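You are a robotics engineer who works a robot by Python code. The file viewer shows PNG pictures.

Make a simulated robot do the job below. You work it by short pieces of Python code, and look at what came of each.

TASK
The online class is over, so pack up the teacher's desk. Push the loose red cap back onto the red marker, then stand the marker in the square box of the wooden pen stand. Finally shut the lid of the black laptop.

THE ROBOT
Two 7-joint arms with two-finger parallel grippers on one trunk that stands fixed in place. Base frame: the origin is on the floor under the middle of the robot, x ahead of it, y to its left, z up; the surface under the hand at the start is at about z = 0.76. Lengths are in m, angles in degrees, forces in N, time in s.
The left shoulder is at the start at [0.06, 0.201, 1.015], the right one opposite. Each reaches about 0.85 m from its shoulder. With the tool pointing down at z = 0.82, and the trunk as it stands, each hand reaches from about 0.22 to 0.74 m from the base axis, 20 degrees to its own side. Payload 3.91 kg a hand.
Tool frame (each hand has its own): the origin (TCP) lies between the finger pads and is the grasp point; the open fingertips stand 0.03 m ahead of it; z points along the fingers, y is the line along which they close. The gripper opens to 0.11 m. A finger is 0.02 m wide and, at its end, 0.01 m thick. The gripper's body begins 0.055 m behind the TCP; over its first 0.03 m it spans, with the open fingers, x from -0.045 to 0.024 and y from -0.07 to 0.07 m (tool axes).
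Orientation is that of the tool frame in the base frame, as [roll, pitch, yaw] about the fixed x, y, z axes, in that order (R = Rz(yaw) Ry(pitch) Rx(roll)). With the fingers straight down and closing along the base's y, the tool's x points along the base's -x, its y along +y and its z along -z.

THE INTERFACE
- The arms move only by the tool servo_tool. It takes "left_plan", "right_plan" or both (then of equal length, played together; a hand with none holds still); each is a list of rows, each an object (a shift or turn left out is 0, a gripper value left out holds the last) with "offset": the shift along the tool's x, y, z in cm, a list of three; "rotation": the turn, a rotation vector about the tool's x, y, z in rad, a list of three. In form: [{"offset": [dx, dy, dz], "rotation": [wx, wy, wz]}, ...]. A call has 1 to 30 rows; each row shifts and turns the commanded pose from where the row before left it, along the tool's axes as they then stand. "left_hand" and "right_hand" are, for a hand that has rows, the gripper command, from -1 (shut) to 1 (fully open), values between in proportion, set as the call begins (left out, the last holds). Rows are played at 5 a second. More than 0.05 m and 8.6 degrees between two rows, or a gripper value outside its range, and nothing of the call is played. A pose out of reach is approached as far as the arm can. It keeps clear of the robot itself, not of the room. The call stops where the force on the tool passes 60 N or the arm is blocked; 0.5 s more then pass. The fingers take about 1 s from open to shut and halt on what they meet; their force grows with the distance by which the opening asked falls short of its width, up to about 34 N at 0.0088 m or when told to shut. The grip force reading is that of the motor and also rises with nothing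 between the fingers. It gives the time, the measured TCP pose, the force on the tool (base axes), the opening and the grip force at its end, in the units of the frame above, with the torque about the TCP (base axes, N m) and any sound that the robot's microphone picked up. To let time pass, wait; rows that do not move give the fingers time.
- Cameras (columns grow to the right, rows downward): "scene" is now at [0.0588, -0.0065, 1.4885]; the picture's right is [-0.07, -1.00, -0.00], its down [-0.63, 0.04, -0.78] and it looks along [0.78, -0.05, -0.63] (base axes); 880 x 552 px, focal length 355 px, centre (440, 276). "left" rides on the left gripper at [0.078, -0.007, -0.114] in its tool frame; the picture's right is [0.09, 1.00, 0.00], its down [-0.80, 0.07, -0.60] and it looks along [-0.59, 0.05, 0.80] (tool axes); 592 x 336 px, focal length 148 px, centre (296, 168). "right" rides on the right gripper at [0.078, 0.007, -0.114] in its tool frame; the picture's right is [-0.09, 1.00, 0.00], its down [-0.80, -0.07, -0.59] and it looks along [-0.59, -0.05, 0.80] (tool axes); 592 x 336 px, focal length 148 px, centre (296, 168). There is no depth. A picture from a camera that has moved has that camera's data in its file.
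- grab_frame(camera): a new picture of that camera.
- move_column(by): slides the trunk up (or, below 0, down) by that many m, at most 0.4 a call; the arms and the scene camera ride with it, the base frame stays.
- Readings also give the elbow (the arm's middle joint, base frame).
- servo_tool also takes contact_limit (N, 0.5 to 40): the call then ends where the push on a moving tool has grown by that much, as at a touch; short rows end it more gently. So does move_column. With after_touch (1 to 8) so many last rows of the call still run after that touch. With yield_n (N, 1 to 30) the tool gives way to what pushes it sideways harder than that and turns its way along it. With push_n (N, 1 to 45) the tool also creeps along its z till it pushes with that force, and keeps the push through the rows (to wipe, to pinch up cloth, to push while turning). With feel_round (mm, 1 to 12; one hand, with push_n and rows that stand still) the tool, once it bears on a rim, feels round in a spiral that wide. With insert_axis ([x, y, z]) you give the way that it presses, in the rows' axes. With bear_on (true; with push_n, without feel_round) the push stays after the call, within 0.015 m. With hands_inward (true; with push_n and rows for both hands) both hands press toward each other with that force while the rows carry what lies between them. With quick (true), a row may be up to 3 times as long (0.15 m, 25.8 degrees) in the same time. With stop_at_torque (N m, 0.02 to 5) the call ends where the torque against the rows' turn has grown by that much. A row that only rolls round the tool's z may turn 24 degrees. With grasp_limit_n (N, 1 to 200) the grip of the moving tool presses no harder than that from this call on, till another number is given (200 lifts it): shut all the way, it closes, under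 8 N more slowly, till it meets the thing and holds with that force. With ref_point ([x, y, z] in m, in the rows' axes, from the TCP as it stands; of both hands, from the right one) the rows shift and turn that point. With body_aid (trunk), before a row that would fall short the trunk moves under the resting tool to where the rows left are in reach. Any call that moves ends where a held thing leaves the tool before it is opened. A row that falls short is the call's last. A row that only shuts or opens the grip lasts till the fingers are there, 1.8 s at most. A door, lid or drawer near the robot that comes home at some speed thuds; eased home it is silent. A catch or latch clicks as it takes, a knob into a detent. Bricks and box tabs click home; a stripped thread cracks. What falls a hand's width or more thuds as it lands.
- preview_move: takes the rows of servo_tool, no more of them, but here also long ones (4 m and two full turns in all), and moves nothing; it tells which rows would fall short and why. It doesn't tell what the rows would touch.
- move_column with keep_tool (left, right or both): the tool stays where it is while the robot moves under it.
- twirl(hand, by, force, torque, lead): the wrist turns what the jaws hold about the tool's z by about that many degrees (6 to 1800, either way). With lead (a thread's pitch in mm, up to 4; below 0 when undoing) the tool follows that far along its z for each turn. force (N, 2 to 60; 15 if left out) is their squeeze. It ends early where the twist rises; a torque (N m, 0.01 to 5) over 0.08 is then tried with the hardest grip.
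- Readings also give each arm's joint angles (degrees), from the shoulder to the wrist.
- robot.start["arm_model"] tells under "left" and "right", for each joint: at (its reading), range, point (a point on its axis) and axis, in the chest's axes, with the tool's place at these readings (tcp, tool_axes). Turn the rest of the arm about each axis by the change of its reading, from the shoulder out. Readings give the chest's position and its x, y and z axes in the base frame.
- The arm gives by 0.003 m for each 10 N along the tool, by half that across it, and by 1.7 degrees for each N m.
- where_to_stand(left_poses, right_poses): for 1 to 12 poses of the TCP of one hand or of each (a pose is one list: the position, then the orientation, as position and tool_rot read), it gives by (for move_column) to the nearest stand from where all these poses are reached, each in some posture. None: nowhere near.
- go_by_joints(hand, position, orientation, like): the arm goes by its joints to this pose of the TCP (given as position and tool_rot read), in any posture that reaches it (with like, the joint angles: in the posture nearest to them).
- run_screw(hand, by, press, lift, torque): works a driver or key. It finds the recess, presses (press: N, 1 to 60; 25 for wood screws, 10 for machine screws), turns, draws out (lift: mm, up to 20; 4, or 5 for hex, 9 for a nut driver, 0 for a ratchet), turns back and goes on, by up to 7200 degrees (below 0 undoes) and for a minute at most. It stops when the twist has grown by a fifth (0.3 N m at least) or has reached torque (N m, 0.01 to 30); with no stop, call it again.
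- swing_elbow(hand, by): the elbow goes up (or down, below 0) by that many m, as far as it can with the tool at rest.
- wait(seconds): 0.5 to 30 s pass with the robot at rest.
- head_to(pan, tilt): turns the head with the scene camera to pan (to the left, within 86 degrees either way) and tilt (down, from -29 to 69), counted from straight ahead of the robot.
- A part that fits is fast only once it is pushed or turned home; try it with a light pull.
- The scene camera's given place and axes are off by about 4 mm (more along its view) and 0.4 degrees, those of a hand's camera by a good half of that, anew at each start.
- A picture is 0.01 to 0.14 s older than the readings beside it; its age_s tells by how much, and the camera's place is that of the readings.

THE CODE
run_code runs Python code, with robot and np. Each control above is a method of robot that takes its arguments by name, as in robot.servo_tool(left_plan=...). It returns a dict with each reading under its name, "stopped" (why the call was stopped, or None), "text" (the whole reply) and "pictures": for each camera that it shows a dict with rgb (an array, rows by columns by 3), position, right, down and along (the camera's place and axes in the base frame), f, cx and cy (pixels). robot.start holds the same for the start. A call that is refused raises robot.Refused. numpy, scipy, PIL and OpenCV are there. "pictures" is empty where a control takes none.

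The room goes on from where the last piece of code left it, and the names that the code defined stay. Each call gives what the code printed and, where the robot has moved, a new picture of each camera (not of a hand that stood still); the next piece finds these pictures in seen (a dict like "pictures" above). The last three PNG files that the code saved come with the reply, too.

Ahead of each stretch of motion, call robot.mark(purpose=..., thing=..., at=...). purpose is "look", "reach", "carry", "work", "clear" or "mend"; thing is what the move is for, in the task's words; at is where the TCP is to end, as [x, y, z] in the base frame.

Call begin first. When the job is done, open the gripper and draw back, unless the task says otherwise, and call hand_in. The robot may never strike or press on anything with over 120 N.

Request:
begin()

```text
The code runs in /workdir/runs/start0.
t: 0.0
left_position: [0.4326, 0.1097, 1.1567]
left_tool_rot: [179.9, -0.1, -180.0]
left_contact_force: [0.7, 0.7, 0.5]
left_moment: [-0.02, 0.03, -0.01]
left_finger_gap: 0.1102
left_grasp_force: 0.0
left_joint angles: [-28.9, 19.4, 0.1, 74.9, -17.6, 95.5, 28.8]
left_elbow: [0.1584, 0.2607, 1.3338]
right_position: [0.4117, -0.2313, 1.1525]
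right_tool_rot: [180.0, -0.2, 180.0]
right_contact_force: [-0.6, -0.8, 0.6]
right_moment: [-0.07, 0.0, 0.0]
right_finger_gap: 0.11
right_grasp_force: 0.0
right_joint angles: [10.1, 9.4, 29.0, 82.0, -23.6, 96.0, 17.7]
right_elbow: [0.1135, -0.3243, 1.3245]
trunk travel left (down, up): [-0.459, 0.131]
chest position: [0.0001, -0.0021, 1.0148]
chest axes: [[1.0, 0.0, -0.0015], [0.0, 1.0, 0.0003], [0.0015, -0.0003, 1.0]]
head pan, tilt: [-3.9, 38.8]
at 0 s; pictures: scene, right, left
```

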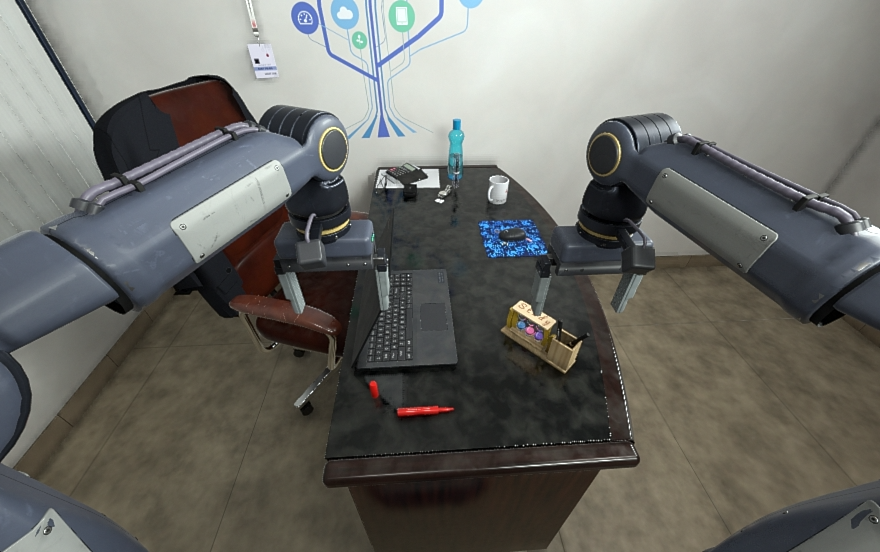

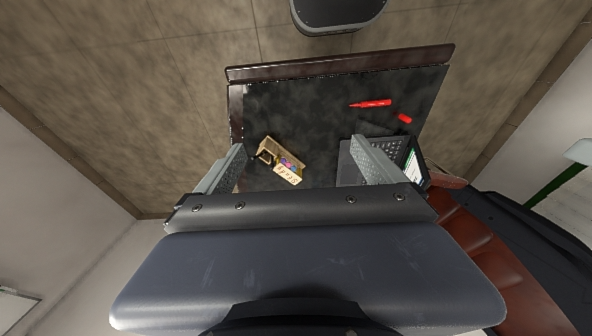

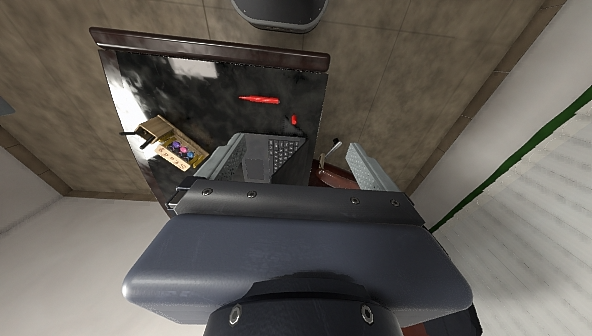

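```python
from PIL import Image
import cv2, json
print(robot.start.keys())
P=robot.start['pictures']
for k,p in P.items():
    print(k,{a:(b if a!='rgb' else b.shape) for a,b in p.items()})
def crop(p,x0,y0,x1,y1,s,name,grid=None):
    im=Image.fromarray(np.asarray(p['rgb']).astype(np.uint8)).crop((x0,y0,x1,y1)).resize(((x1-x0)*s,(y1-y0)*s),Image.BICUBIC)
    if grid:
        from PIL import ImageDraw
        d=ImageDraw.Draw(im)
        for x in range((x0//grid+1)*grid,x1,grid):
            d.line([((x-x0+.5)*s,0),((x-x0+.5)*s,8)],fill=(255,255,0)); d.text(((x-x0+.5)*s+2,8),str(x),fill=(255,255,0))
        for y in range((y0//grid+1)*grid,y1,grid):
            d.line([(0,(y-y0+.5)*s),(8,(y-y0+.5)*s)],fill=(255,255,0)); d.text((10,(y-y0+.5)*s-4),str(y),fill=(255,255,0))
    im.save(name)
crop(P['scene'],330,250,480,440,6,'a.png',10)
crop(P['scene'],485,280,615,400,8,'b.png',10)
crop(P['right'],230,70,450,200,5,'c.png',10)
print(robot.start['arm_model'])
```

```text
dict_keys(['stopped', 'text', 't', 'left_position', 'left_tool_rot', 'left_contact_force', 'left_moment', 'left_finger_gap', 'left_grasp_force', 'left_joint angles', 'left_elbow', 'right_position', 'right_tool_rot', 'right_contact_force', 'right_moment', 'right_finger_gap', 'right_grasp_force', 'right_joint angles', 'right_elbow', 'trunk travel left (down, up)', 'chest position', 'chest axes', 'head pan, tilt', 'pictures', 'arm_model'])
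scene {'position': array([ 0.0588, -0.0065,  1.4885]), 'right': array([-6.870e-02, -9.976e-01, -2.000e-04]), 'down': array([-0.6265,  0.0433, -0.7782]), 'along': array([ 0.7764, -0.0533, -0.628 ]), 'f': 355.0, 'cx': 440.0, 'cy': 276.0, 'age_s': 0.023, 'rgb': (552, 880, 3)}
right {'position': array([ 0.3359, -0.2248,  1.266 ]), 'right': array([8.710e-02, 9.962e-01, 9.000e-04]), 'down': array([ 0.8024, -0.0706,  0.5927]), 'along': array([ 0.5904, -0.0509, -0.8054]), 'f': 148.4, 'cx': 296.0, 'cy': 168.0, 'age_s': 0.035, 'rgb': (336, 592, 3)}
left {'position': array([0.354 , 0.1025, 1.2724]), 'right': array([-8.740e-02,  9.962e-01, -1.000e-04]), 'down': array([0.8023, 0.0704, 0.5927]), 'along': array([ 0.5904,  0.0517, -0.8054]), 'f': 148.4, 'cx': 296.0, 'cy': 168.0, 'age_s': 0.026, 'rgb': (336, 592, 3)}
{'left': {'at': [-28.95, 19.36, 0.1, 74.92, -17.58, 95.47, 28.85], 'range': [[-129.0, 129.0], [-84.0, 118.0], [-147.0, 147.0], [2.0, 152.0], [-164.0, 164.0], [-115.0, 115.0], [-172.0, 172.0]], 'point': [[0.0587, 0.1465, -0.1509], [0.0584, 0.2017, 0.0002], [0.0877, 0.2193, 0.0957], [0.156, 0.2602, 0.3185], [0.243, 0.2123, 0.3283], [0.428, 0.1104, 0.3489], [0.4281, 0.1104, 0.2789]], 'axis': [[-0.0014, 0.3432, 0.9393], [0.4845, 0.8219, -0.2996], [-0.2886, -0.1731, -0.9417], [0.4859, 0.821, -0.2998], [-0.8717, 0.4803, -0.0974], [0.4825, 0.8759, 0.0008], [-0.0021, 0.0003, 1.0]], 'slides': [False, False, False, False, False, False, False], 'tcp': [0.4284, 0.1103, 0.1439], 'tool_axes': [[-1.0, 0.0, -0.0021], [0.0, 1.0, -0.0003], [0.0021, -0.0003, -1.0]]}, 'right': {'at': [10.1, 9.39, 29.02, 82.05, -23.6, 96.0, 17.66], 'range': [[-129.0, 129.0], [-84.0, 118.0], [-147.0, 147.0], [2.0, 152.0], [-164.0, 164.0], [-115.0, 115.0], [-172.0, 172.0]], 'point': [[0.0587, -0.1459, -0.1508], [0.0584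, -0.2011, 0.0004], [0.0746, -0.2381, 0.0934], [0.1122, -0.3244, 0.3104], [0.2068, -0.2943, 0.3211], [0.4079, -0.2304, 0.3436], [0.408, -0.2304, 0.2736]], 'axis': [[0.0014, 0.3426, -0.9395], [0.1749, 0.9249, 0.3376], [0.1591, -0.3649, 0.9174], [-0.3184, 0.8606, 0.3975], [0.9475, 0.3015, 0.1064], [-0.3031, 0.9529, -0.0005], [0.0019, 0.0001, -1.0]], 'slides': [False, False, False, False, False, False, False], 'tcp': [0.4082, -0.2303, 0.1386], 'tool_axes': [[-1.0, 0.0002, -0.0019], [0.0002, 1.0, 0.0001], [0.0019, 0.0001, -1.0]]}}
at 0 s; pictures: a.png, b.png, c.png
```

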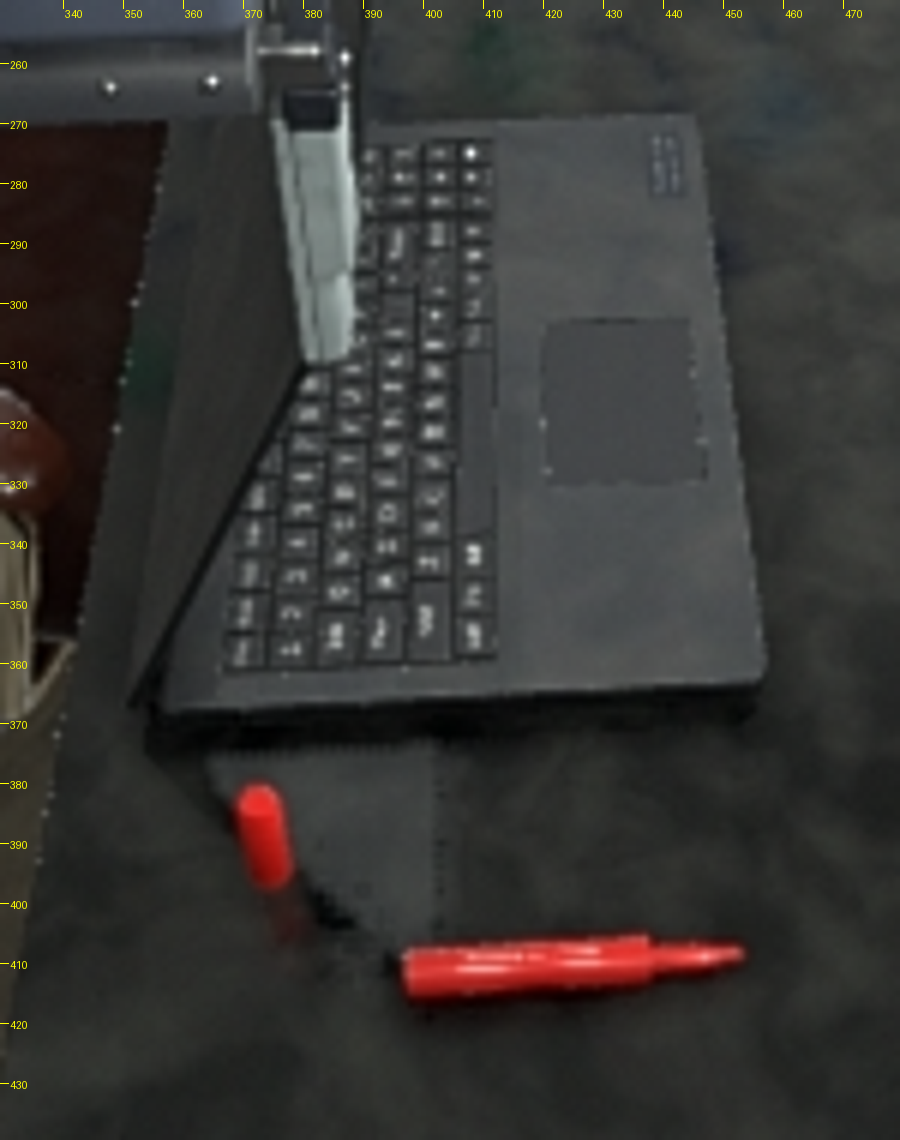

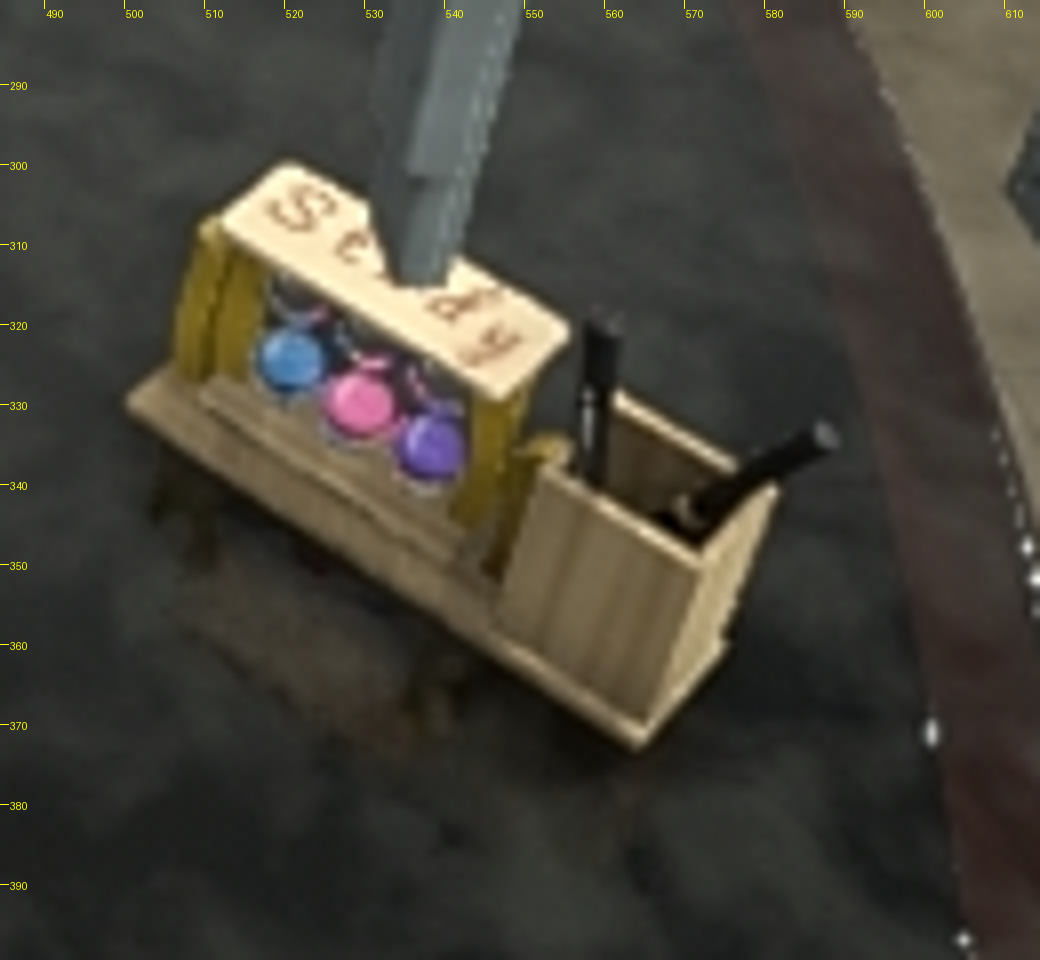

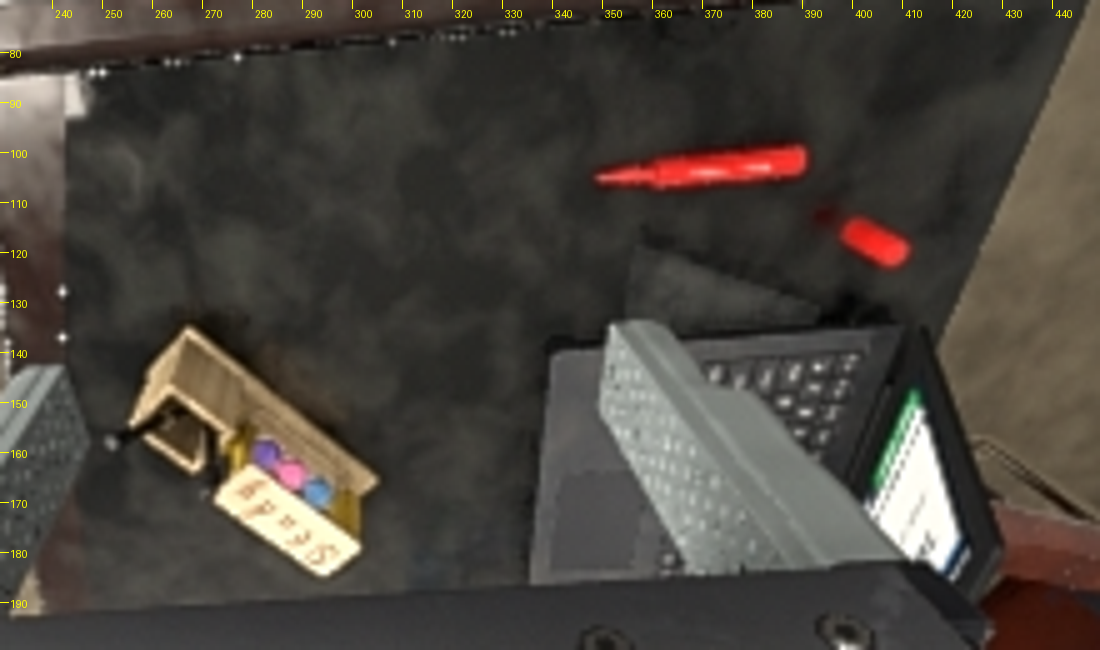

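```python
from scipy.spatial.transform import Rotation as Rot
np.set_printoptions(precision=4,suppress=True)
def ray(p,u,v):
    d=np.array(p['along'])+(u-p['cx'])/p['f']*np.array(p['right'])+(v-p['cy'])/p['f']*np.array(p['down'])
    return np.array(p['position']),d/np.linalg.norm(d)
def onz(p,u,v,z):
    o,d=ray(p,u,v); return o+d*(z-o[2])/d[2]
def proj(p,X):
    d=np.array(X)-np.array(p['position']); a=d@np.array(p['along'])
    return np.array([p['cx']+p['f']*(d@np.array(p['right']))/a,p['cy']+p['f']*(d@np.array(p['down']))/a])
def tri(*obs):
    A=np.zeros((3,3));b=np.zeros(3)
    for p,u,v in obs:
        o,d=ray(p,u,v);M=np.eye(3)-np.outer(d,d);A+=M;b+=M@o
    X=np.linalg.solve(A,b)
    return X,[ (proj(p,X)-[u,v]).round(1) for p,u,v in obs]
crop(P['left'],220,80,330,190,9,'a.png',10)
crop(P['left'],110,100,220,185,10,'b.png',10)
crop(P['right'],340,85,440,195,9,'c.png',10)
```

```text
at 0 s; pictures: a.png, b.png, c.png
```

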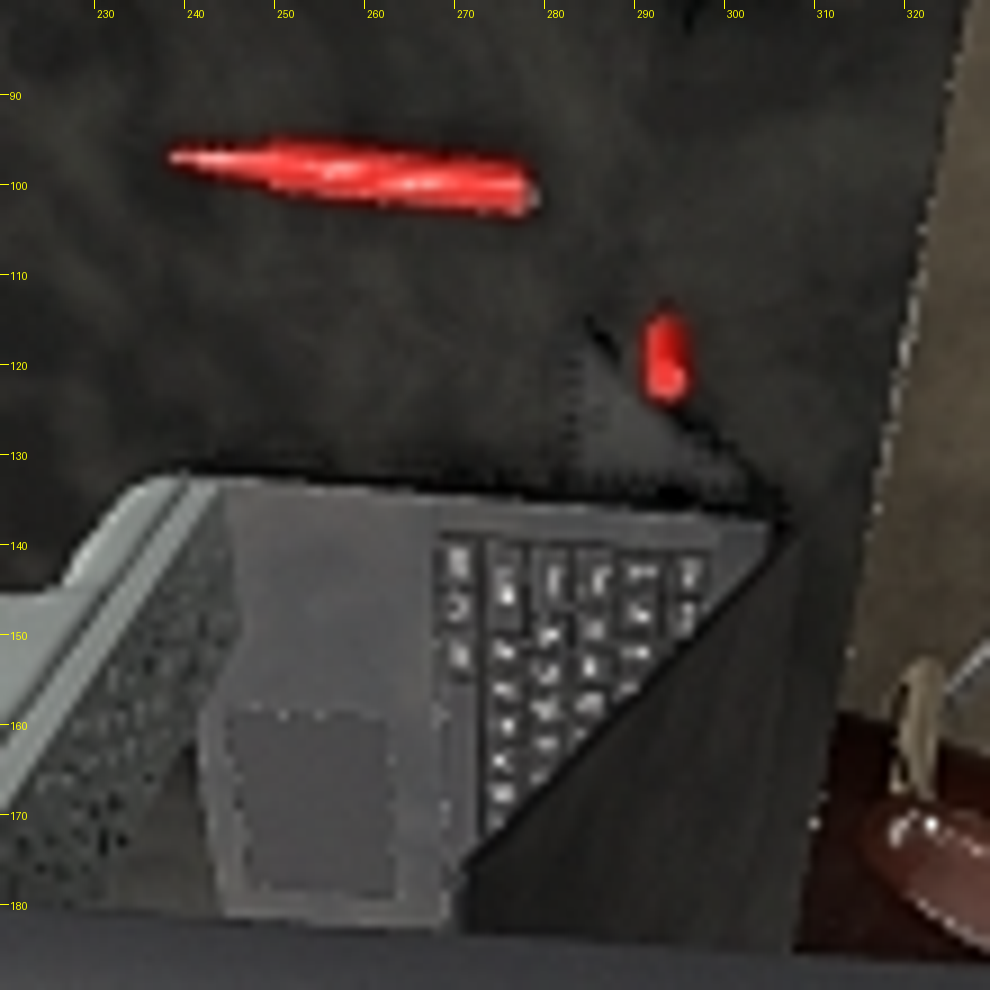

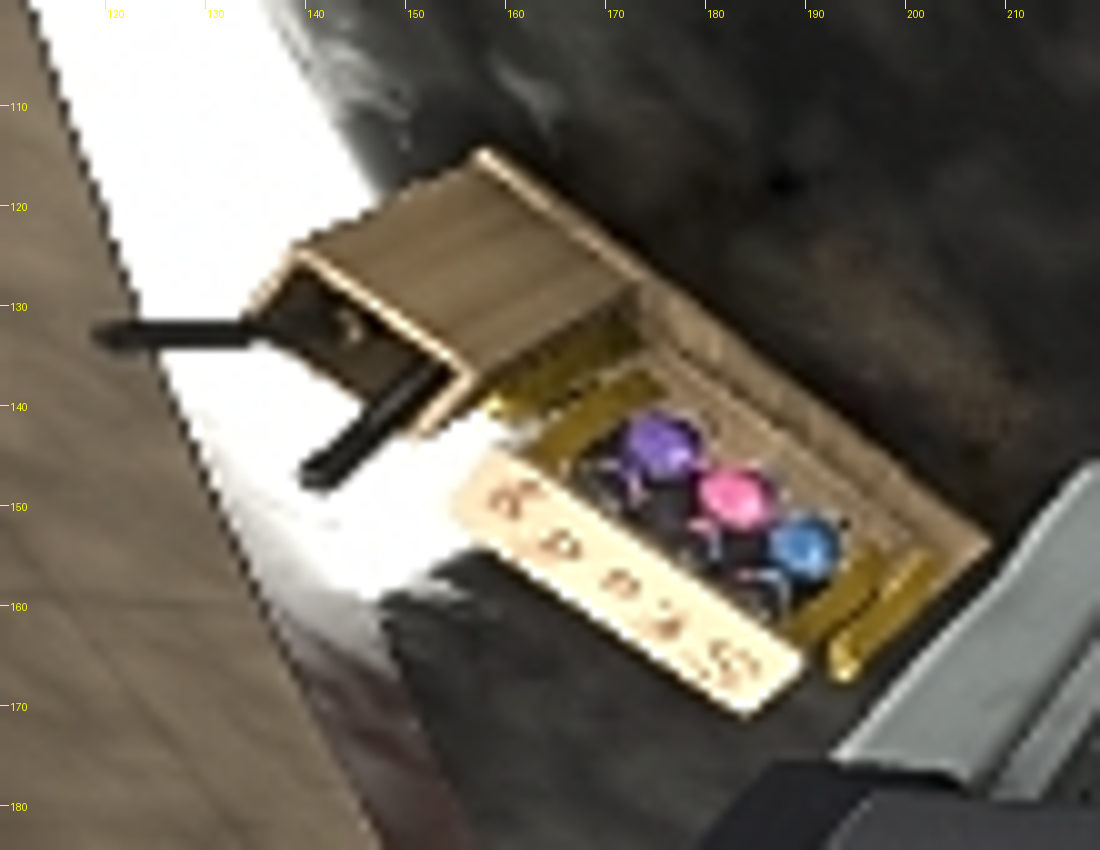

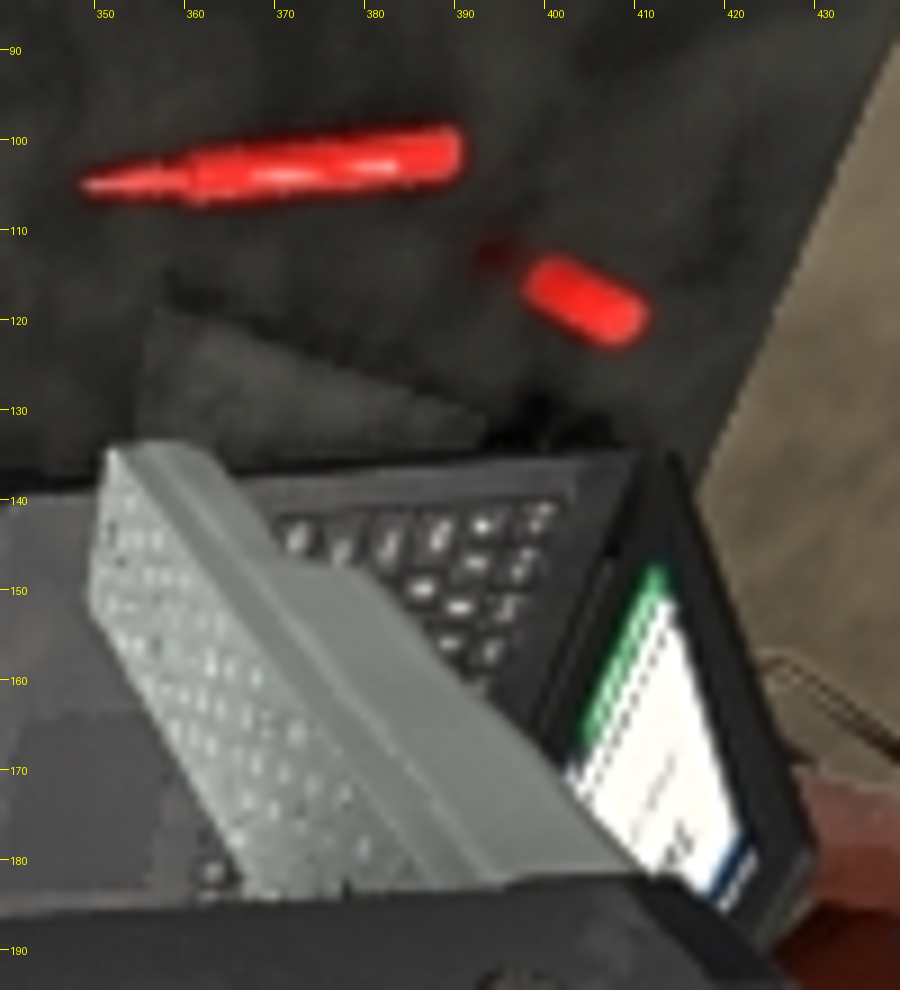

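```python
S,L,R=P['scene'],P['left'],P['right']
pts={
'tip':[(S,453.5,408.3),(L,238,97),(R,348.3,105.2)],
'shoulder':[(S,437.8,409.2),(L,249.3,97.7),(R,360,104)],
'butt':[(S,396.5,411.5),(L,279,100.5),(R,390.5,101.5)],
'captop':[(S,372.3,383),(L,293.4,121.7),(R,408,119.7)],
'capbot':[(S,374.7,394.8),(L,293.7,116.5),(R,400.8,115.8)],
'lidtopnear':[(S,380,310),(L,270.7,176),(R,430.5,178)],
'lidhinge':[(S,351,367),(L,308,138.5),(R,414,135)],
'base_front_near':[(S,457,363),(R,339.5,140)],
'box_near':[(S,571.8,348.8),(L,139.5,124.5),(R,263.5,147.8)],
'box_left':[(S,552.3,337.5),(L,156.7,137),(R,274,156)],
'box_far':[(S,561.5,328.8),(L,151.5,143),(R,269.3,164.3)],
'box_right':[(S,582,340),(L,134,131),(R,255.3,154.5)],
'standbase_near':[(S,564.5,372),(L,157.5,114.5),(R,267,135)],
'standbase_left':[(S,500,330),(L,208.5,154),(R,305.3,166)],
'pen1':[(S,587.7,334),(L,119.5,133),(R,251.7,157.8)],
'pen2':[(S,560,320),(L,140.7,147.3),(R,271,168)],
'roof_near':[(S,547,329.5),(L,158.5,144),(R,279,162.5)],
'roof_left':[(S,511.5,307.3),(L,190,166),(R,301.8,179)],
'roof_far':[(S,520.3,299.5),(L,184.3,171.3),(R,294.5,185)],
'roof_right':[(S,555.7,320.7),(L,154,150),(R,272.3,169)],
}
X={}
for k,o in pts.items():
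    X[k],e=tri(*o);print(k,X[k],e)
for uv in [(456,364),(445,268.5),(356,368),(391,270)]:
    print(uv,onz(S,*uv,0.78))
```

```text
tip [ 0.4678 -0.0675  0.7796] [array([1.7, 3.4]), array([-0.4,  1.7]), array([1.6, 0.6])]
shoulder [ 0.4665 -0.0328  0.7819] [array([1.5, 3.5]), array([-0.5,  1.7]), array([1.6, 0.5])]
butt [0.4663 0.0571 0.784 ] [array([0.6, 3.4]), array([-0.9,  1.8]), array([1.5, 0.4])]
captop [0.5165 0.107  0.817 ] [array([1.2, 3.8]), array([-0.5,  1.7]), array([1.7, 0.8])]
capbot [0.5143 0.1068 0.7773] [array([0.9, 3.2]), array([-0.6,  2. ]), array([ 1.5, -0.1])]
lidtopnear [0.5802 0.0694 0.9983] [array([ 4.2, -4.9]), array([ 3.1, -1. ]), array([ 0.6, -2.9])]
lidhinge [0.5816 0.1642 0.7917] [array([1.3, 3.5]), array([-0.2,  1.8]), array([1.5, 0.4])]
base_front_near [ 0.5868 -0.087   0.7822] [array([1.3, 2.1]), array([0.9, 1.4])]
box_near [ 0.553  -0.3419  0.8517] [array([1.4, 3.1]), array([-1.1,  2.1]), array([1.4, 0.2])]
box_left [ 0.5915 -0.3136  0.8466] [array([2.7, 3.5]), array([-0.6,  1.7]), array([2. , 0.8])]
box_far [ 0.6143 -0.3372  0.8519] [array([0.6, 2.8]), array([-1.1,  2.5]), array([ 0.7, -0.5])]
box_right [ 0.5784 -0.3758  0.8472] [array([1.1, 3.7]), array([-1.5,  2.2]), array([1.3, 0.4])]
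standbase_near [ 0.5438 -0.3394  0.779 ] [array([1.8, 2.8]), array([-0.8,  1.3]), array([1.5, 0.6])]
standbase_left [ 0.6889 -0.2137  0.7755] [array([1.3, 2.6]), array([-0.3,  1.7]), array([ 0.9, -0. ])]
pen1 [ 0.5672 -0.376   0.884 ] [array([1.5, 2.8]), array([-1. ,  1.7]), array([1.4, 0.3])]
pen2 [ 0.598  -0.32    0.9013] [array([1.8, 2.6]), array([-0.5,  1.7]), array([1.3, 0.3])]
roof_near [ 0.6039 -0.2993  0.8654] [array([1.9, 2.4]), array([-0.3,  1.5]), array([1.3, 0.3])]
roof_left [ 0.6817 -0.2312  0.8655] [array([1.1, 2.7]), array([-0.3,  1.5]), array([0.8, 0.4])]
roof_far [ 0.7084 -0.2599  0.8649] [array([1. , 2.8]), array([-0.4,  1.7]), array([0.7, 0.3])]
roof_right [ 0.6298 -0.3272  0.8636] [array([1.2, 3. ]), array([-0.8,  1.8]), array([1. , 0.3])]
(456, 364) [ 0.5922 -0.082   0.78  ]
(445, 268.5) [ 0.9725 -0.0856  0.78  ]
(356, 368) [0.5971 0.1592 0.78  ]
(391, 270) [0.9766 0.0899 0.78  ]
at 0 s; pictures: none, as the robot has not moved
```

```python
from PIL import ImageDraw
def pose(r,h):
    return np.array(r[h+'_position'],float),Rot.from_euler('xyz',r[h+'_tool_rot'],degrees=True).as_matrix()
def avg(cam,n=6):
    ps=[robot.grab_frame(camera=cam) for i in range(n)]
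    p=dict(ps[-1]['pictures'][cam]); p['rgb']=np.mean([np.asarray(q['pictures'][cam]['rgb'],float) for q in ps],0)
    return p,ps[-1]
# continuous pixel coordinates from here on (pixel i spans i..i+1)
def crop(p,x0,y0,x1,y1,s,name,grid=10,marks=(),lines=(),gamma=1.0):
    a=np.asarray(p['rgb'],float); a=255*(a/255)**gamma
    im=Image.fromarray(a.clip(0,255).astype(np.uint8)).crop((x0,y0,x1,y1)).resize(((x1-x0)*s,(y1-y0)*s),Image.BICUBIC)
    d=ImageDraw.Draw(im)
    if grid:
        for x in range((x0//grid+1)*grid,x1,grid):
            d.line([((x-x0)*s,0),((x-x0)*s,8)],fill=(255,255,0)); d.text(((x-x0)*s+2,8),str(x),fill=(255,255,0))
        for y in range((y0//grid+1)*grid,y1,grid):
            d.line([(0,(y-y0)*s),(8,(y-y0)*s)],fill=(255,255,0)); d.text((10,(y-y0)*s-4),str(y),fill=(255,255,0))
    for M in marks:
        u,v=(proj(p,M)-[x0,y0])*s; d.line([(u-4,v),(u+4,v)],fill=(0,255,0)); d.line([(u,v-4),(u,v+4)],fill=(0,255,0))
    for Ln in lines:
        d.line([tuple((proj(p,M)-[x0,y0])*s) for M in Ln],fill=(0,255,255))
    im.save(name)
def tips(r,h):
    p,Rm=pose(r,h); g=r[h+'_finger_gap']/2; out=[]
    for sg in (1,-1):
        out.append([p+Rm@np.array([x,sg*(g+y),0.03]) for x,y in [(-.01,0),(.01,0),(.01,.01),(-.01,.01),(-.01,0)]])
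    return out
S0,r=avg('scene',8); L0,_=avg('left',8); R0,_=avg('right',8)
print(r['text']); print(r.keys())
for p in (S0,L0,R0): print(p['position'],p['along'])
st=robot.start
crop(S0,265,245,405,330,8,'a.png',lines=tips(st,'left'),gamma=.7)
crop(S0,520,245,660,330,8,'b.png',lines=tips(st,'right'),gamma=.7)
crop(S0,355,370,465,425,10,'c.png')
```

```text
taken
dict_keys(['stopped', 'text', 'taken', 'pictures'])
[ 0.0588 -0.0065  1.4885] [ 0.7764 -0.0533 -0.628 ]
[0.354  0.1025 1.2724] [ 0.5904  0.0517 -0.8054]
[ 0.3359 -0.2248  1.266 ] [ 0.5904 -0.0509 -0.8054]
at 0 s; pictures: a.png, b.png, c.png
```

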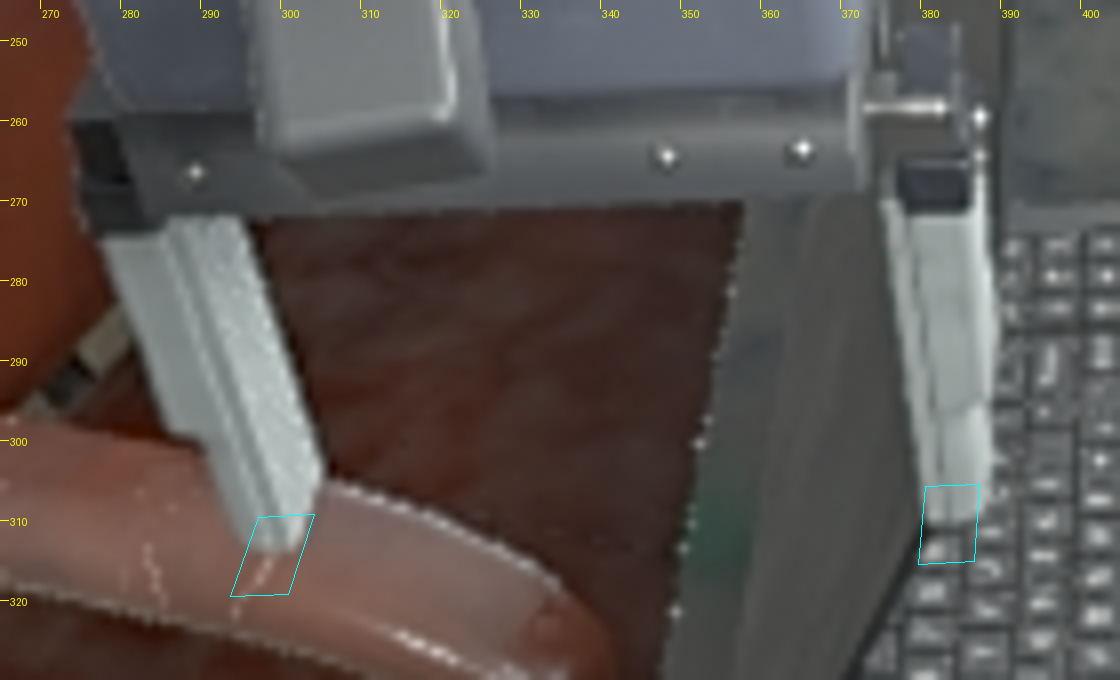

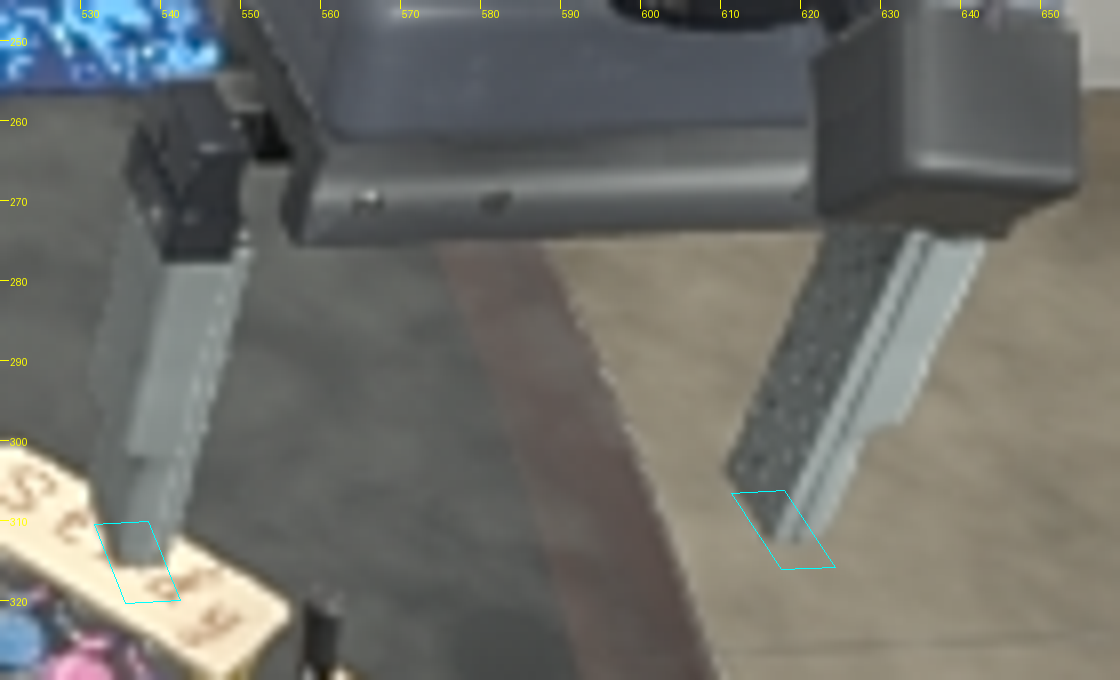

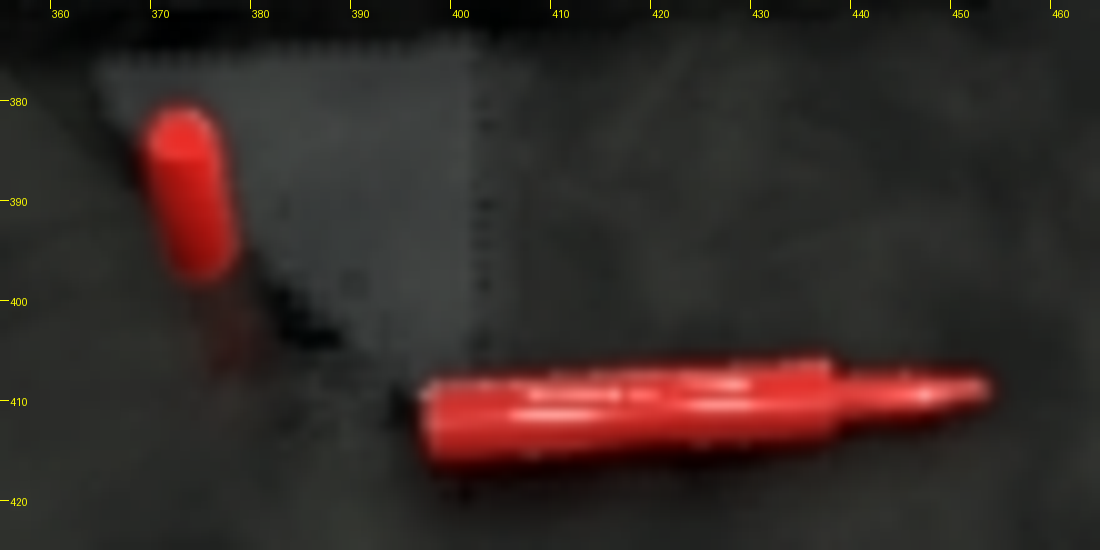

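```python
crop(L0,180,120,410,200,5,'a.png',lines=tips(st,'left'),gamma=.7)
crop(R0,180,120,410,200,5,'b.png',lines=tips(st,'right'),gamma=.7)
for h,p in (('left',L0),('right',R0)):
    t,Rm=pose(st,h); print(h,Rm.T@(p['position']-t),Rm.T@p['right'],Rm.T@p['down'],Rm.T@p['along'])
```

```text
left [ 0.0788 -0.007  -0.1156] [0.0874 0.9962 0.002 ] [-0.8013  0.0714 -0.594 ] [-0.5918  0.0503  0.8045]
right [ 0.0762  0.0065 -0.1132] [-0.0871  0.9962 -0.0012] [-0.8003 -0.0706 -0.5955] [-0.5932 -0.0509  0.8033]
at 0 s; pictures: a.png, b.png
```

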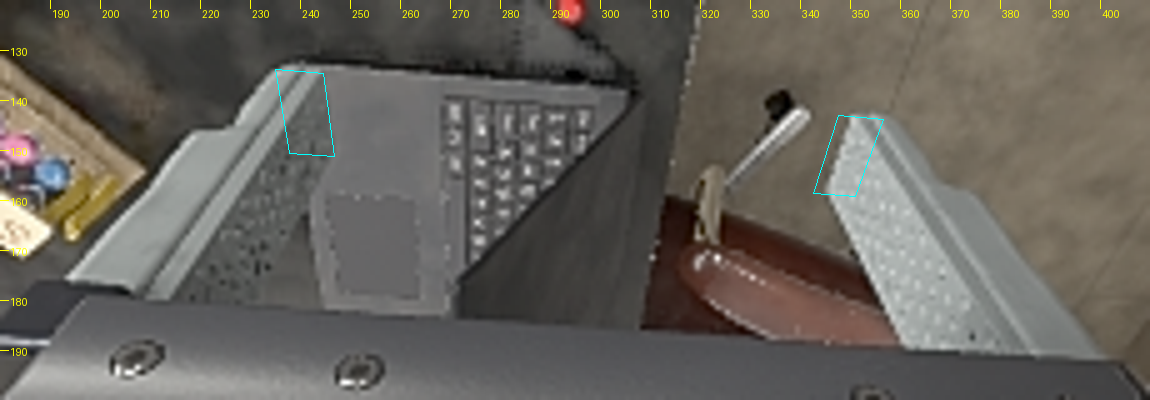

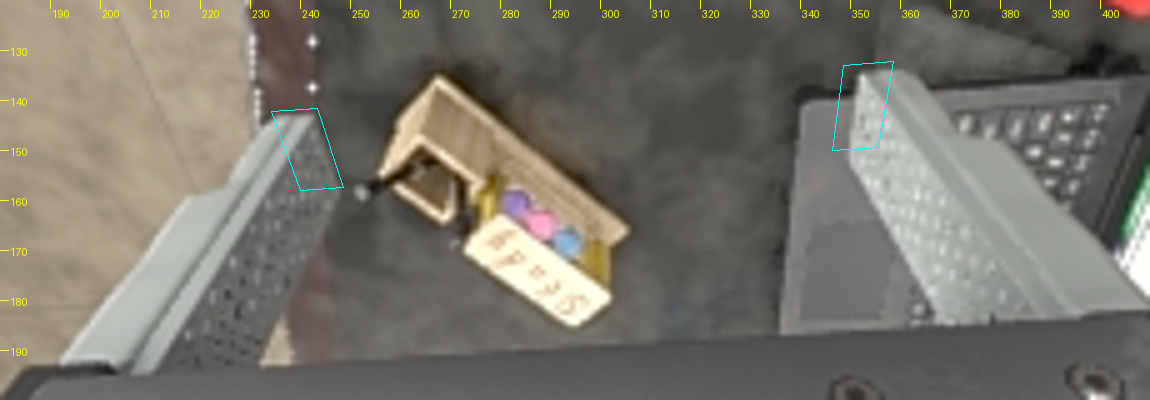

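```python
def multi(items,name,s=12,**kw):
    ims=[]
    for p,x0,y0,x1,y1 in items:
        crop(p,x0,y0,x1,y1,s,'/tmp/t.png',**kw); ims.append(Image.open('/tmp/t.png').copy())
    W=sum(i.width for i in ims)+5*len(ims);H=max(i.height for i in ims)
    o=Image.new('RGB',(W,H));x=0
    for i in ims:o.paste(i,(x,0));x+=i.width+5
    o.save(name)
multi([(L0,225,125,260,165),(L0,335,130,370,170)],'a.png',15,grid=5)
multi([(R0,225,130,260,170),(R0,335,125,370,165)],'b.png',15,grid=5)
multi([(S0,288,295,312,322),(S0,372,292,396,319),(S0,524,296,548,323),(S0,604,295,628,322)],'c.png',13,grid=5)
```

```text
at 0 s; pictures: b.png, t.png, c.png
```

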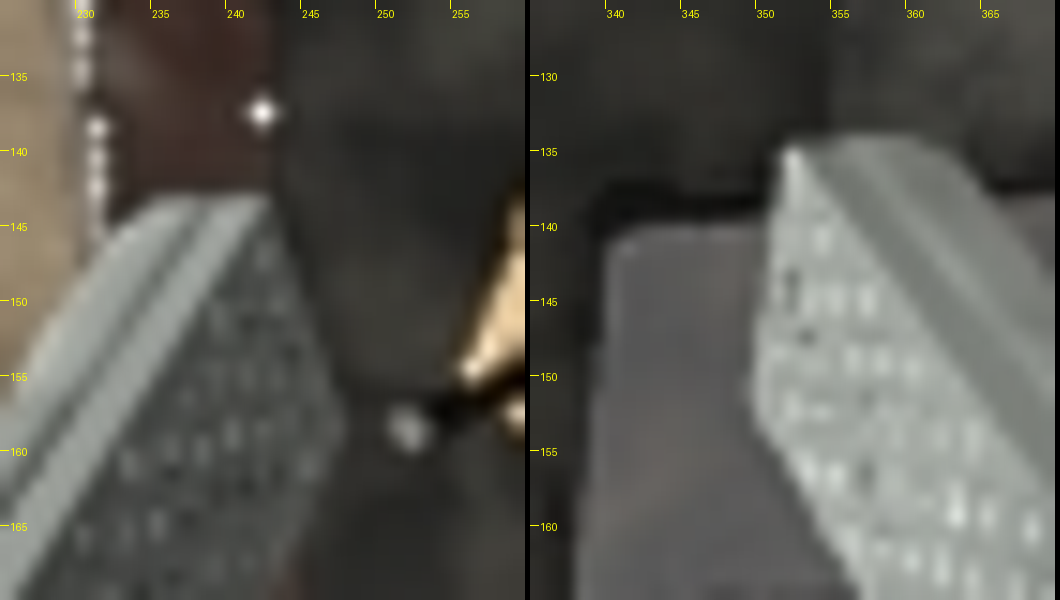

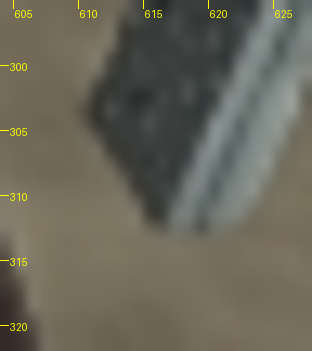

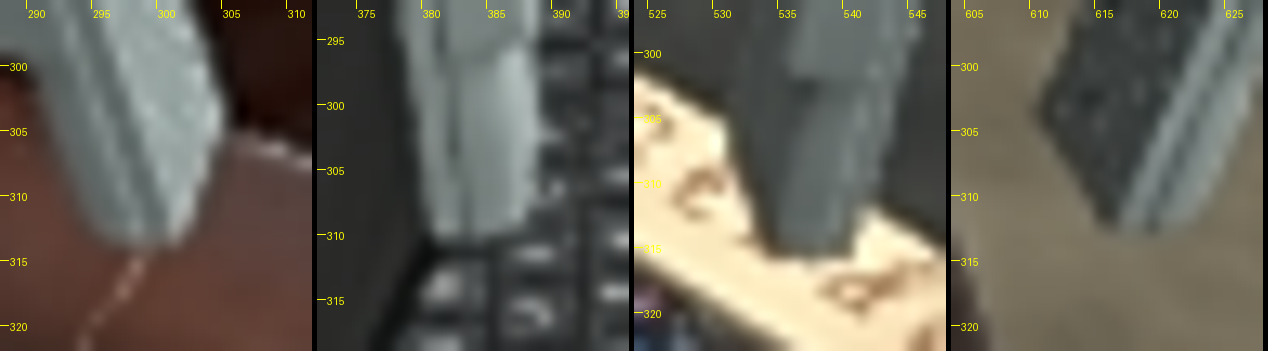

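View /workdir/runs/start0/a.png

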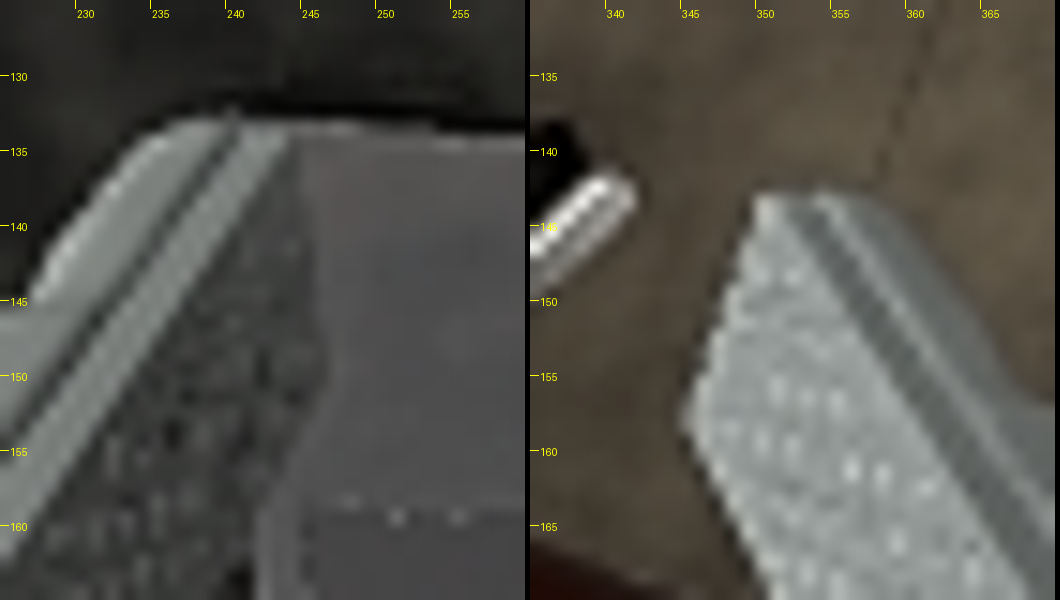

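```python
from scipy.optimize import least_squares
def multi(items,name,s=12,**kw):
    ims=[]
    for p,x0,y0,x1,y1 in items:
        crop(p,x0,y0,x1,y1,s,'t.bmp',**kw); ims.append(Image.open('t.bmp').copy())
    W=sum(i.width for i in ims)+5*len(ims);H=max(i.height for i in ims)
    o=Image.new('RGB',(W,H));x=0
    for i in ims:o.paste(i,(x,0));x+=i.width+5
    o.save(name)
def corr(p,c):
    q=dict(p); M=np.array([p['right'],p['down'],p['along']]).T
    q['position']=np.array(p['position'])+M@c[:3]
    M2=M@Rot.from_rotvec(c[3:6]).as_matrix()
    q['right'],q['down'],q['along']=M2.T
    return q
nm={id(S):'scene',id(L):'left',id(R):'right'}
obs={k:[(nm[id(p)],u+.5,v+.5) for p,u,v in o] for k,o in pts.items() if k not in('lidtopnear',)}
fing=[('left','left',1,-1,244.5,133.5),('left','left',-1,-1,247.3,150.3),('left','left',1,1,350.2,142.7),('left','left',-1,1,345,158),
('right','right',1,-1,243,143),('right','right',-1,-1,248.2,158.5),('right','right',1,1,352,134.7),('right','right',-1,1,349.5,152.5),
('scene','left',1,1,301.7,314),('scene','left',-1,1,305.4,304.5),('scene','left',1,-1,380.5,310.7),
('scene','right',1,1,540.7,315.8),('scene','right',1,-1,615.8,313),('scene','right',-1,-1,610.3,303.6)]
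keys=list(obs)
def unpack(x):
    C={'scene':x[0:6],'left':x[6:12],'right':x[12:18]}
    return C,{'left':x[18:21],'right':x[21:24]},x[24:27],x[27:].reshape(-1,3)
def res(x):
    C,dt,g,Xs=unpack(x); cams={k:corr(P[k],C[k]) for k in C}; r=[]
    for k,Xk in zip(keys,Xs):
        for c,u,v in obs[k]: r+=list((proj(cams[c],Xk)-[u,v])/0.4)
    for c,h,sx,sy,u,v in fing:
        t,Rm=pose(st,h); r+=list((proj(cams[c],t+dt[h]+Rm@np.array([sx*(.01+g[0]),sy*(.055+g[1]),.03+g[2]]))-[u,v])/0.4)
    r+=list(C['scene']/[.004,.004,.006,.007,.007,.007])
    for h in('left','right'): r+=list(C[h]/[.0027,.0027,.004,.0045,.0045,.0045])+list(dt[h]/.0007)
    r+=list(g/[.0005,.0007,.001])
    return np.array(r)
x0=np.r_[np.zeros(27),np.array([X[k] for k in keys]).ravel()]
sol=least_squares(res,x0,loss='soft_l1',f_scale=2,x_scale=.001)
C,dt,g,Xs=unpack(sol.x); print(C,dt,g,np.sqrt(np.mean(sol.fun**2)))
XB=dict(zip(keys,Xs))
for k in keys: print(k,XB[k])
print(sol.fun[-27-28:].round(1))
Sc,Lc,Rc=corr(S0,C['scene']),corr(L0,C['left']),corr(R0,C['right'])
print(tri((Lc,271.2,176.5),(Rc,431,178.5)))
```

```text
{'scene': array([-0.0006,  0.0005, -0.0046, -0.0098,  0.0011, -0.0069]), 'left': array([-0.0013,  0.0002,  0.0019, -0.0031,  0.0001, -0.0036]), 'right': array([-0.0014, -0.0018,  0.0032,  0.0001,  0.0021, -0.0032])} {'left': array([-0.    , -0.    , -0.0001]), 'right': array([0.0001, 0.0002, 0.0003])} [-0.0001  0.0006 -0.0003] 0.7031323184694145
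tip [ 0.4699 -0.0687  0.7677]
shoulder [ 0.4685 -0.0336  0.77  ]
butt [0.4679 0.0576 0.7717]
captop [0.519  0.1089 0.8057]
capbot [0.5168 0.1086 0.7641]
lidhinge [0.5851 0.1676 0.7792]
base_front_near [ 0.5861 -0.0875  0.7726]
box_near [ 0.5576 -0.3475  0.842 ]
box_left [ 0.5949 -0.3159  0.8399]
box_far [ 0.6202 -0.343   0.8416]
box_right [ 0.5846 -0.3828  0.836 ]
standbase_near [ 0.5487 -0.3455  0.7667]
standbase_left [ 0.6933 -0.216   0.7658]
pen1 [ 0.572  -0.3817  0.8751]
pen2 [ 0.6015 -0.3234  0.8944]
roof_near [ 0.6073 -0.3024  0.858 ]
roof_left [ 0.6849 -0.233   0.8588]
roof_far [ 0.7123 -0.262   0.8581]
roof_right [ 0.6348 -0.3315  0.8552]
[ 0.9  0.2 -1.  -0.2 -0.1 -0.3 -0.3  0.1  0.   0.2  0.1  1.3 -0.1 -0.1
 -0.3 -1.9  0.3 -0.1 -1.  -0.4  0.1  0.1  0.2  0.8  0.3 -0.4 -0.7 -0.4
 -0.2  0.1 -0.8 -1.4  0.2 -1.  -0.5  0.1  0.5 -0.7  0.  -0.8 -0.1 -0.
 -0.2 -0.5 -0.6  0.8  0.   0.5 -0.7  0.1  0.2  0.4 -0.3  0.9 -0.3]
(array([0.582 , 0.0631, 1.0038]), [array([ 0. , -0.2]), array([0. , 0.2])])
at 0 s; pictures: none, as the robot has not moved
```

```python
from scipy.spatial.transform import Slerp
from scipy.interpolate import PchipInterpolator
def frame(x,z):
    z=np.array(z,float);z/=np.linalg.norm(z);x=np.array(x,float);x-=z*(x@z);x/=np.linalg.norm(x)
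    return np.array([x,np.cross(z,x),z]).T
def RA(ax,deg): return Rot.from_euler(ax,deg,degrees=True).as_matrix()
def gapcmd(g): return float(-1+2*g/0.11)
def dense(wps,step,dstep):
    ps=np.array([w[0] for w in wps],float);Rs=Rot.from_matrix(np.array([w[1] for w in wps]))
    seg=[max(np.linalg.norm(ps[i+1]-ps[i])/step,np.degrees((Rs[i].inv()*Rs[i+1]).magnitude())/dstep,1e-3) for i in range(len(ps)-1)]
    s=np.r_[0,np.cumsum(seg)]
    return PchipInterpolator(s/s[-1],ps),Slerp(s/s[-1],Rs),s[-1]
def ease(n,a=0.25):
    t=np.linspace(0,1,n+1);v=1/(1-a)
    return np.where(t<a,v*t*t/(2*a),np.where(t>1-a,1-v*(1-t)**2/(2*a),v*(t-a/2))).clip(0,1)
def path(wps,n=None,step=0.035,dstep=7.5,a=0.25):
    fp,fr,T=dense(wps,step,dstep)
    if n is None: n=int(min(30,max(2,np.ceil(T/(1-a)))))
    u=ease(n,a); return list(zip(fp(u),fr(u).as_matrix()))
def rows(ps):
    out=[]
    for (p0,R0_),(p1,R1_) in zip(ps[:-1],ps[1:]):
        out.append({'offset':[float(v) for v in R0_.T@(p1-p0)*100],'rotation':[float(v) for v in Rot.from_matrix(R0_.T@R1_).as_rotvec()]})
    return out
last=robot.start
cmd={h:pose(last,h) for h in('left','right')}
def show(r):
    print(r['text'])
def play(left=None,right=None,**kw):
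    global last
    a={}
    if left is not None:a['left_plan']=rows(left)
    if right is not None:a['right_plan']=rows(right)
    r=robot.servo_tool(**a,**kw); last={**last,**r}; show(r)
    for h,ps in(('left',left),('right',right)):
        if ps is not None:
            m=pose(last,h); print(h,'off aim mm',((m[0]-ps[-1][0])*1000).round(1),'deg',np.degrees(Rot.from_matrix(m[1]@ps[-1][1].T).as_rotvec()).round(2))
            cmd[h]=ps[-1] if not r['stopped'] else m
    return r
def prev(left=None,right=None):
    a={}
    if left is not None:a['left_plan']=rows(left)
    if right is not None:a['right_plan']=rows(right)
    r=robot.preview_move(**a);print(r['text']);return r
def plist(p,Rm): return [float(v) for v in p]+[float(v) for v in Rot.from_matrix(Rm).as_euler('xyz',degrees=True)]
Rdown=frame([-1,0,0],[0,0,-1])
RLg=frame([0.012,-1,0],[0,0,-1])
RRg=RA('y',-12)@Rdown
print(RRg)
# reach check of the whole job
RLm=RA('x',-55)@RLg; RRm=RA('x',35)@RRg
w=robot.where_to_stand(left_poses=[plist([.4685,.003,.793],RLg),plist([.40,.26,.93],RLm),plist([.42,.02,.92],RLm),plist([.68,-.05,.82],RA('y',-20)@Rdown)],
  right_poses=[plist([.512,.109,.81],RRg),plist([.42,-.04,1.0],RRm),plist([.585,-.345,1.05],RA('z',-35)@RRg),plist([.585,-.345,.91],RA('z',-35)@RRg)])
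print(w['text'])
pl=path([cmd['left'],(np.array([.4685,.003,.845]),RLg)])
print(len(pl)); r=prev(left=pl)
```

```text
[[-0.9781  0.      0.2079]
 [ 0.      1.      0.    ]
 [-0.2079  0.     -0.9781]]
by: 0.1
18
every row is in reach
at 0 s; pictures: scene
```

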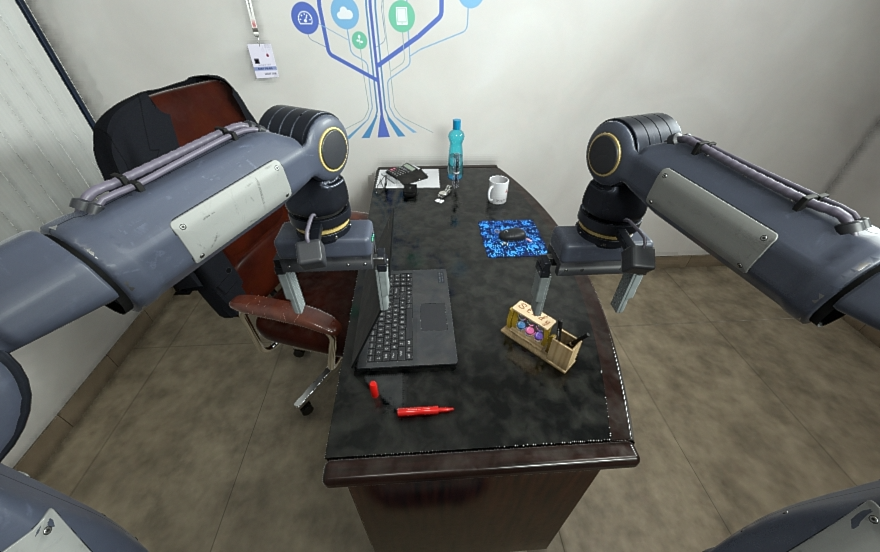

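```python
for p in [plist([.4685,.003,.793],RLg),plist([.40,.26,.93],RLm),plist([.42,.02,.92],RLm),plist([.68,-.05,.82],RA('y',-20)@Rdown),plist([.68,-.05,.81],RA('y',-35)@Rdown),plist([.72,-.05,.81],RA('y',-35)@Rdown)]:
    print('L',np.round(p,2),robot.where_to_stand(left_poses=[p])['text'])
for p in [plist([.512,.109,.81],RRg),plist([.42,-.04,1.0],RRm),plist([.585,-.345,1.05],RA('z',-35)@RRg),plist([.585,-.345,.91],RA('z',-35)@RRg)]:
    print('R',np.round(p,2),robot.where_to_stand(right_poses=[p])['text'])
```

```text
L [  0.47   0.     0.79 180.     0.   -89.31] by: 0.0
L [  0.4    0.26   0.93 179.02 -54.99 -88.8 ] by: 0.0
L [  0.42   0.02   0.92 179.02 -54.99 -88.8 ] by: 0.0
L [  0.68  -0.05   0.82 180.    20.   180.  ] by: 0.0
L [  0.68  -0.05   0.81 180.    35.   180.  ] by: 0.0
L [  0.72  -0.05   0.81 180.    35.   180.  ] by: 0.0
R [  0.51   0.11   0.81 180.    12.   180.  ] by: 0.0
R [  0.42  -0.04   1.   144.4    9.81 173.05] by: 0.0
R [   0.58   -0.34    1.05 -180.     12.    145.  ] by: 0.1
R [   0.58   -0.34    0.91 -180.     12.    145.  ] by: 0.0
at 0 s; pictures: scene
```

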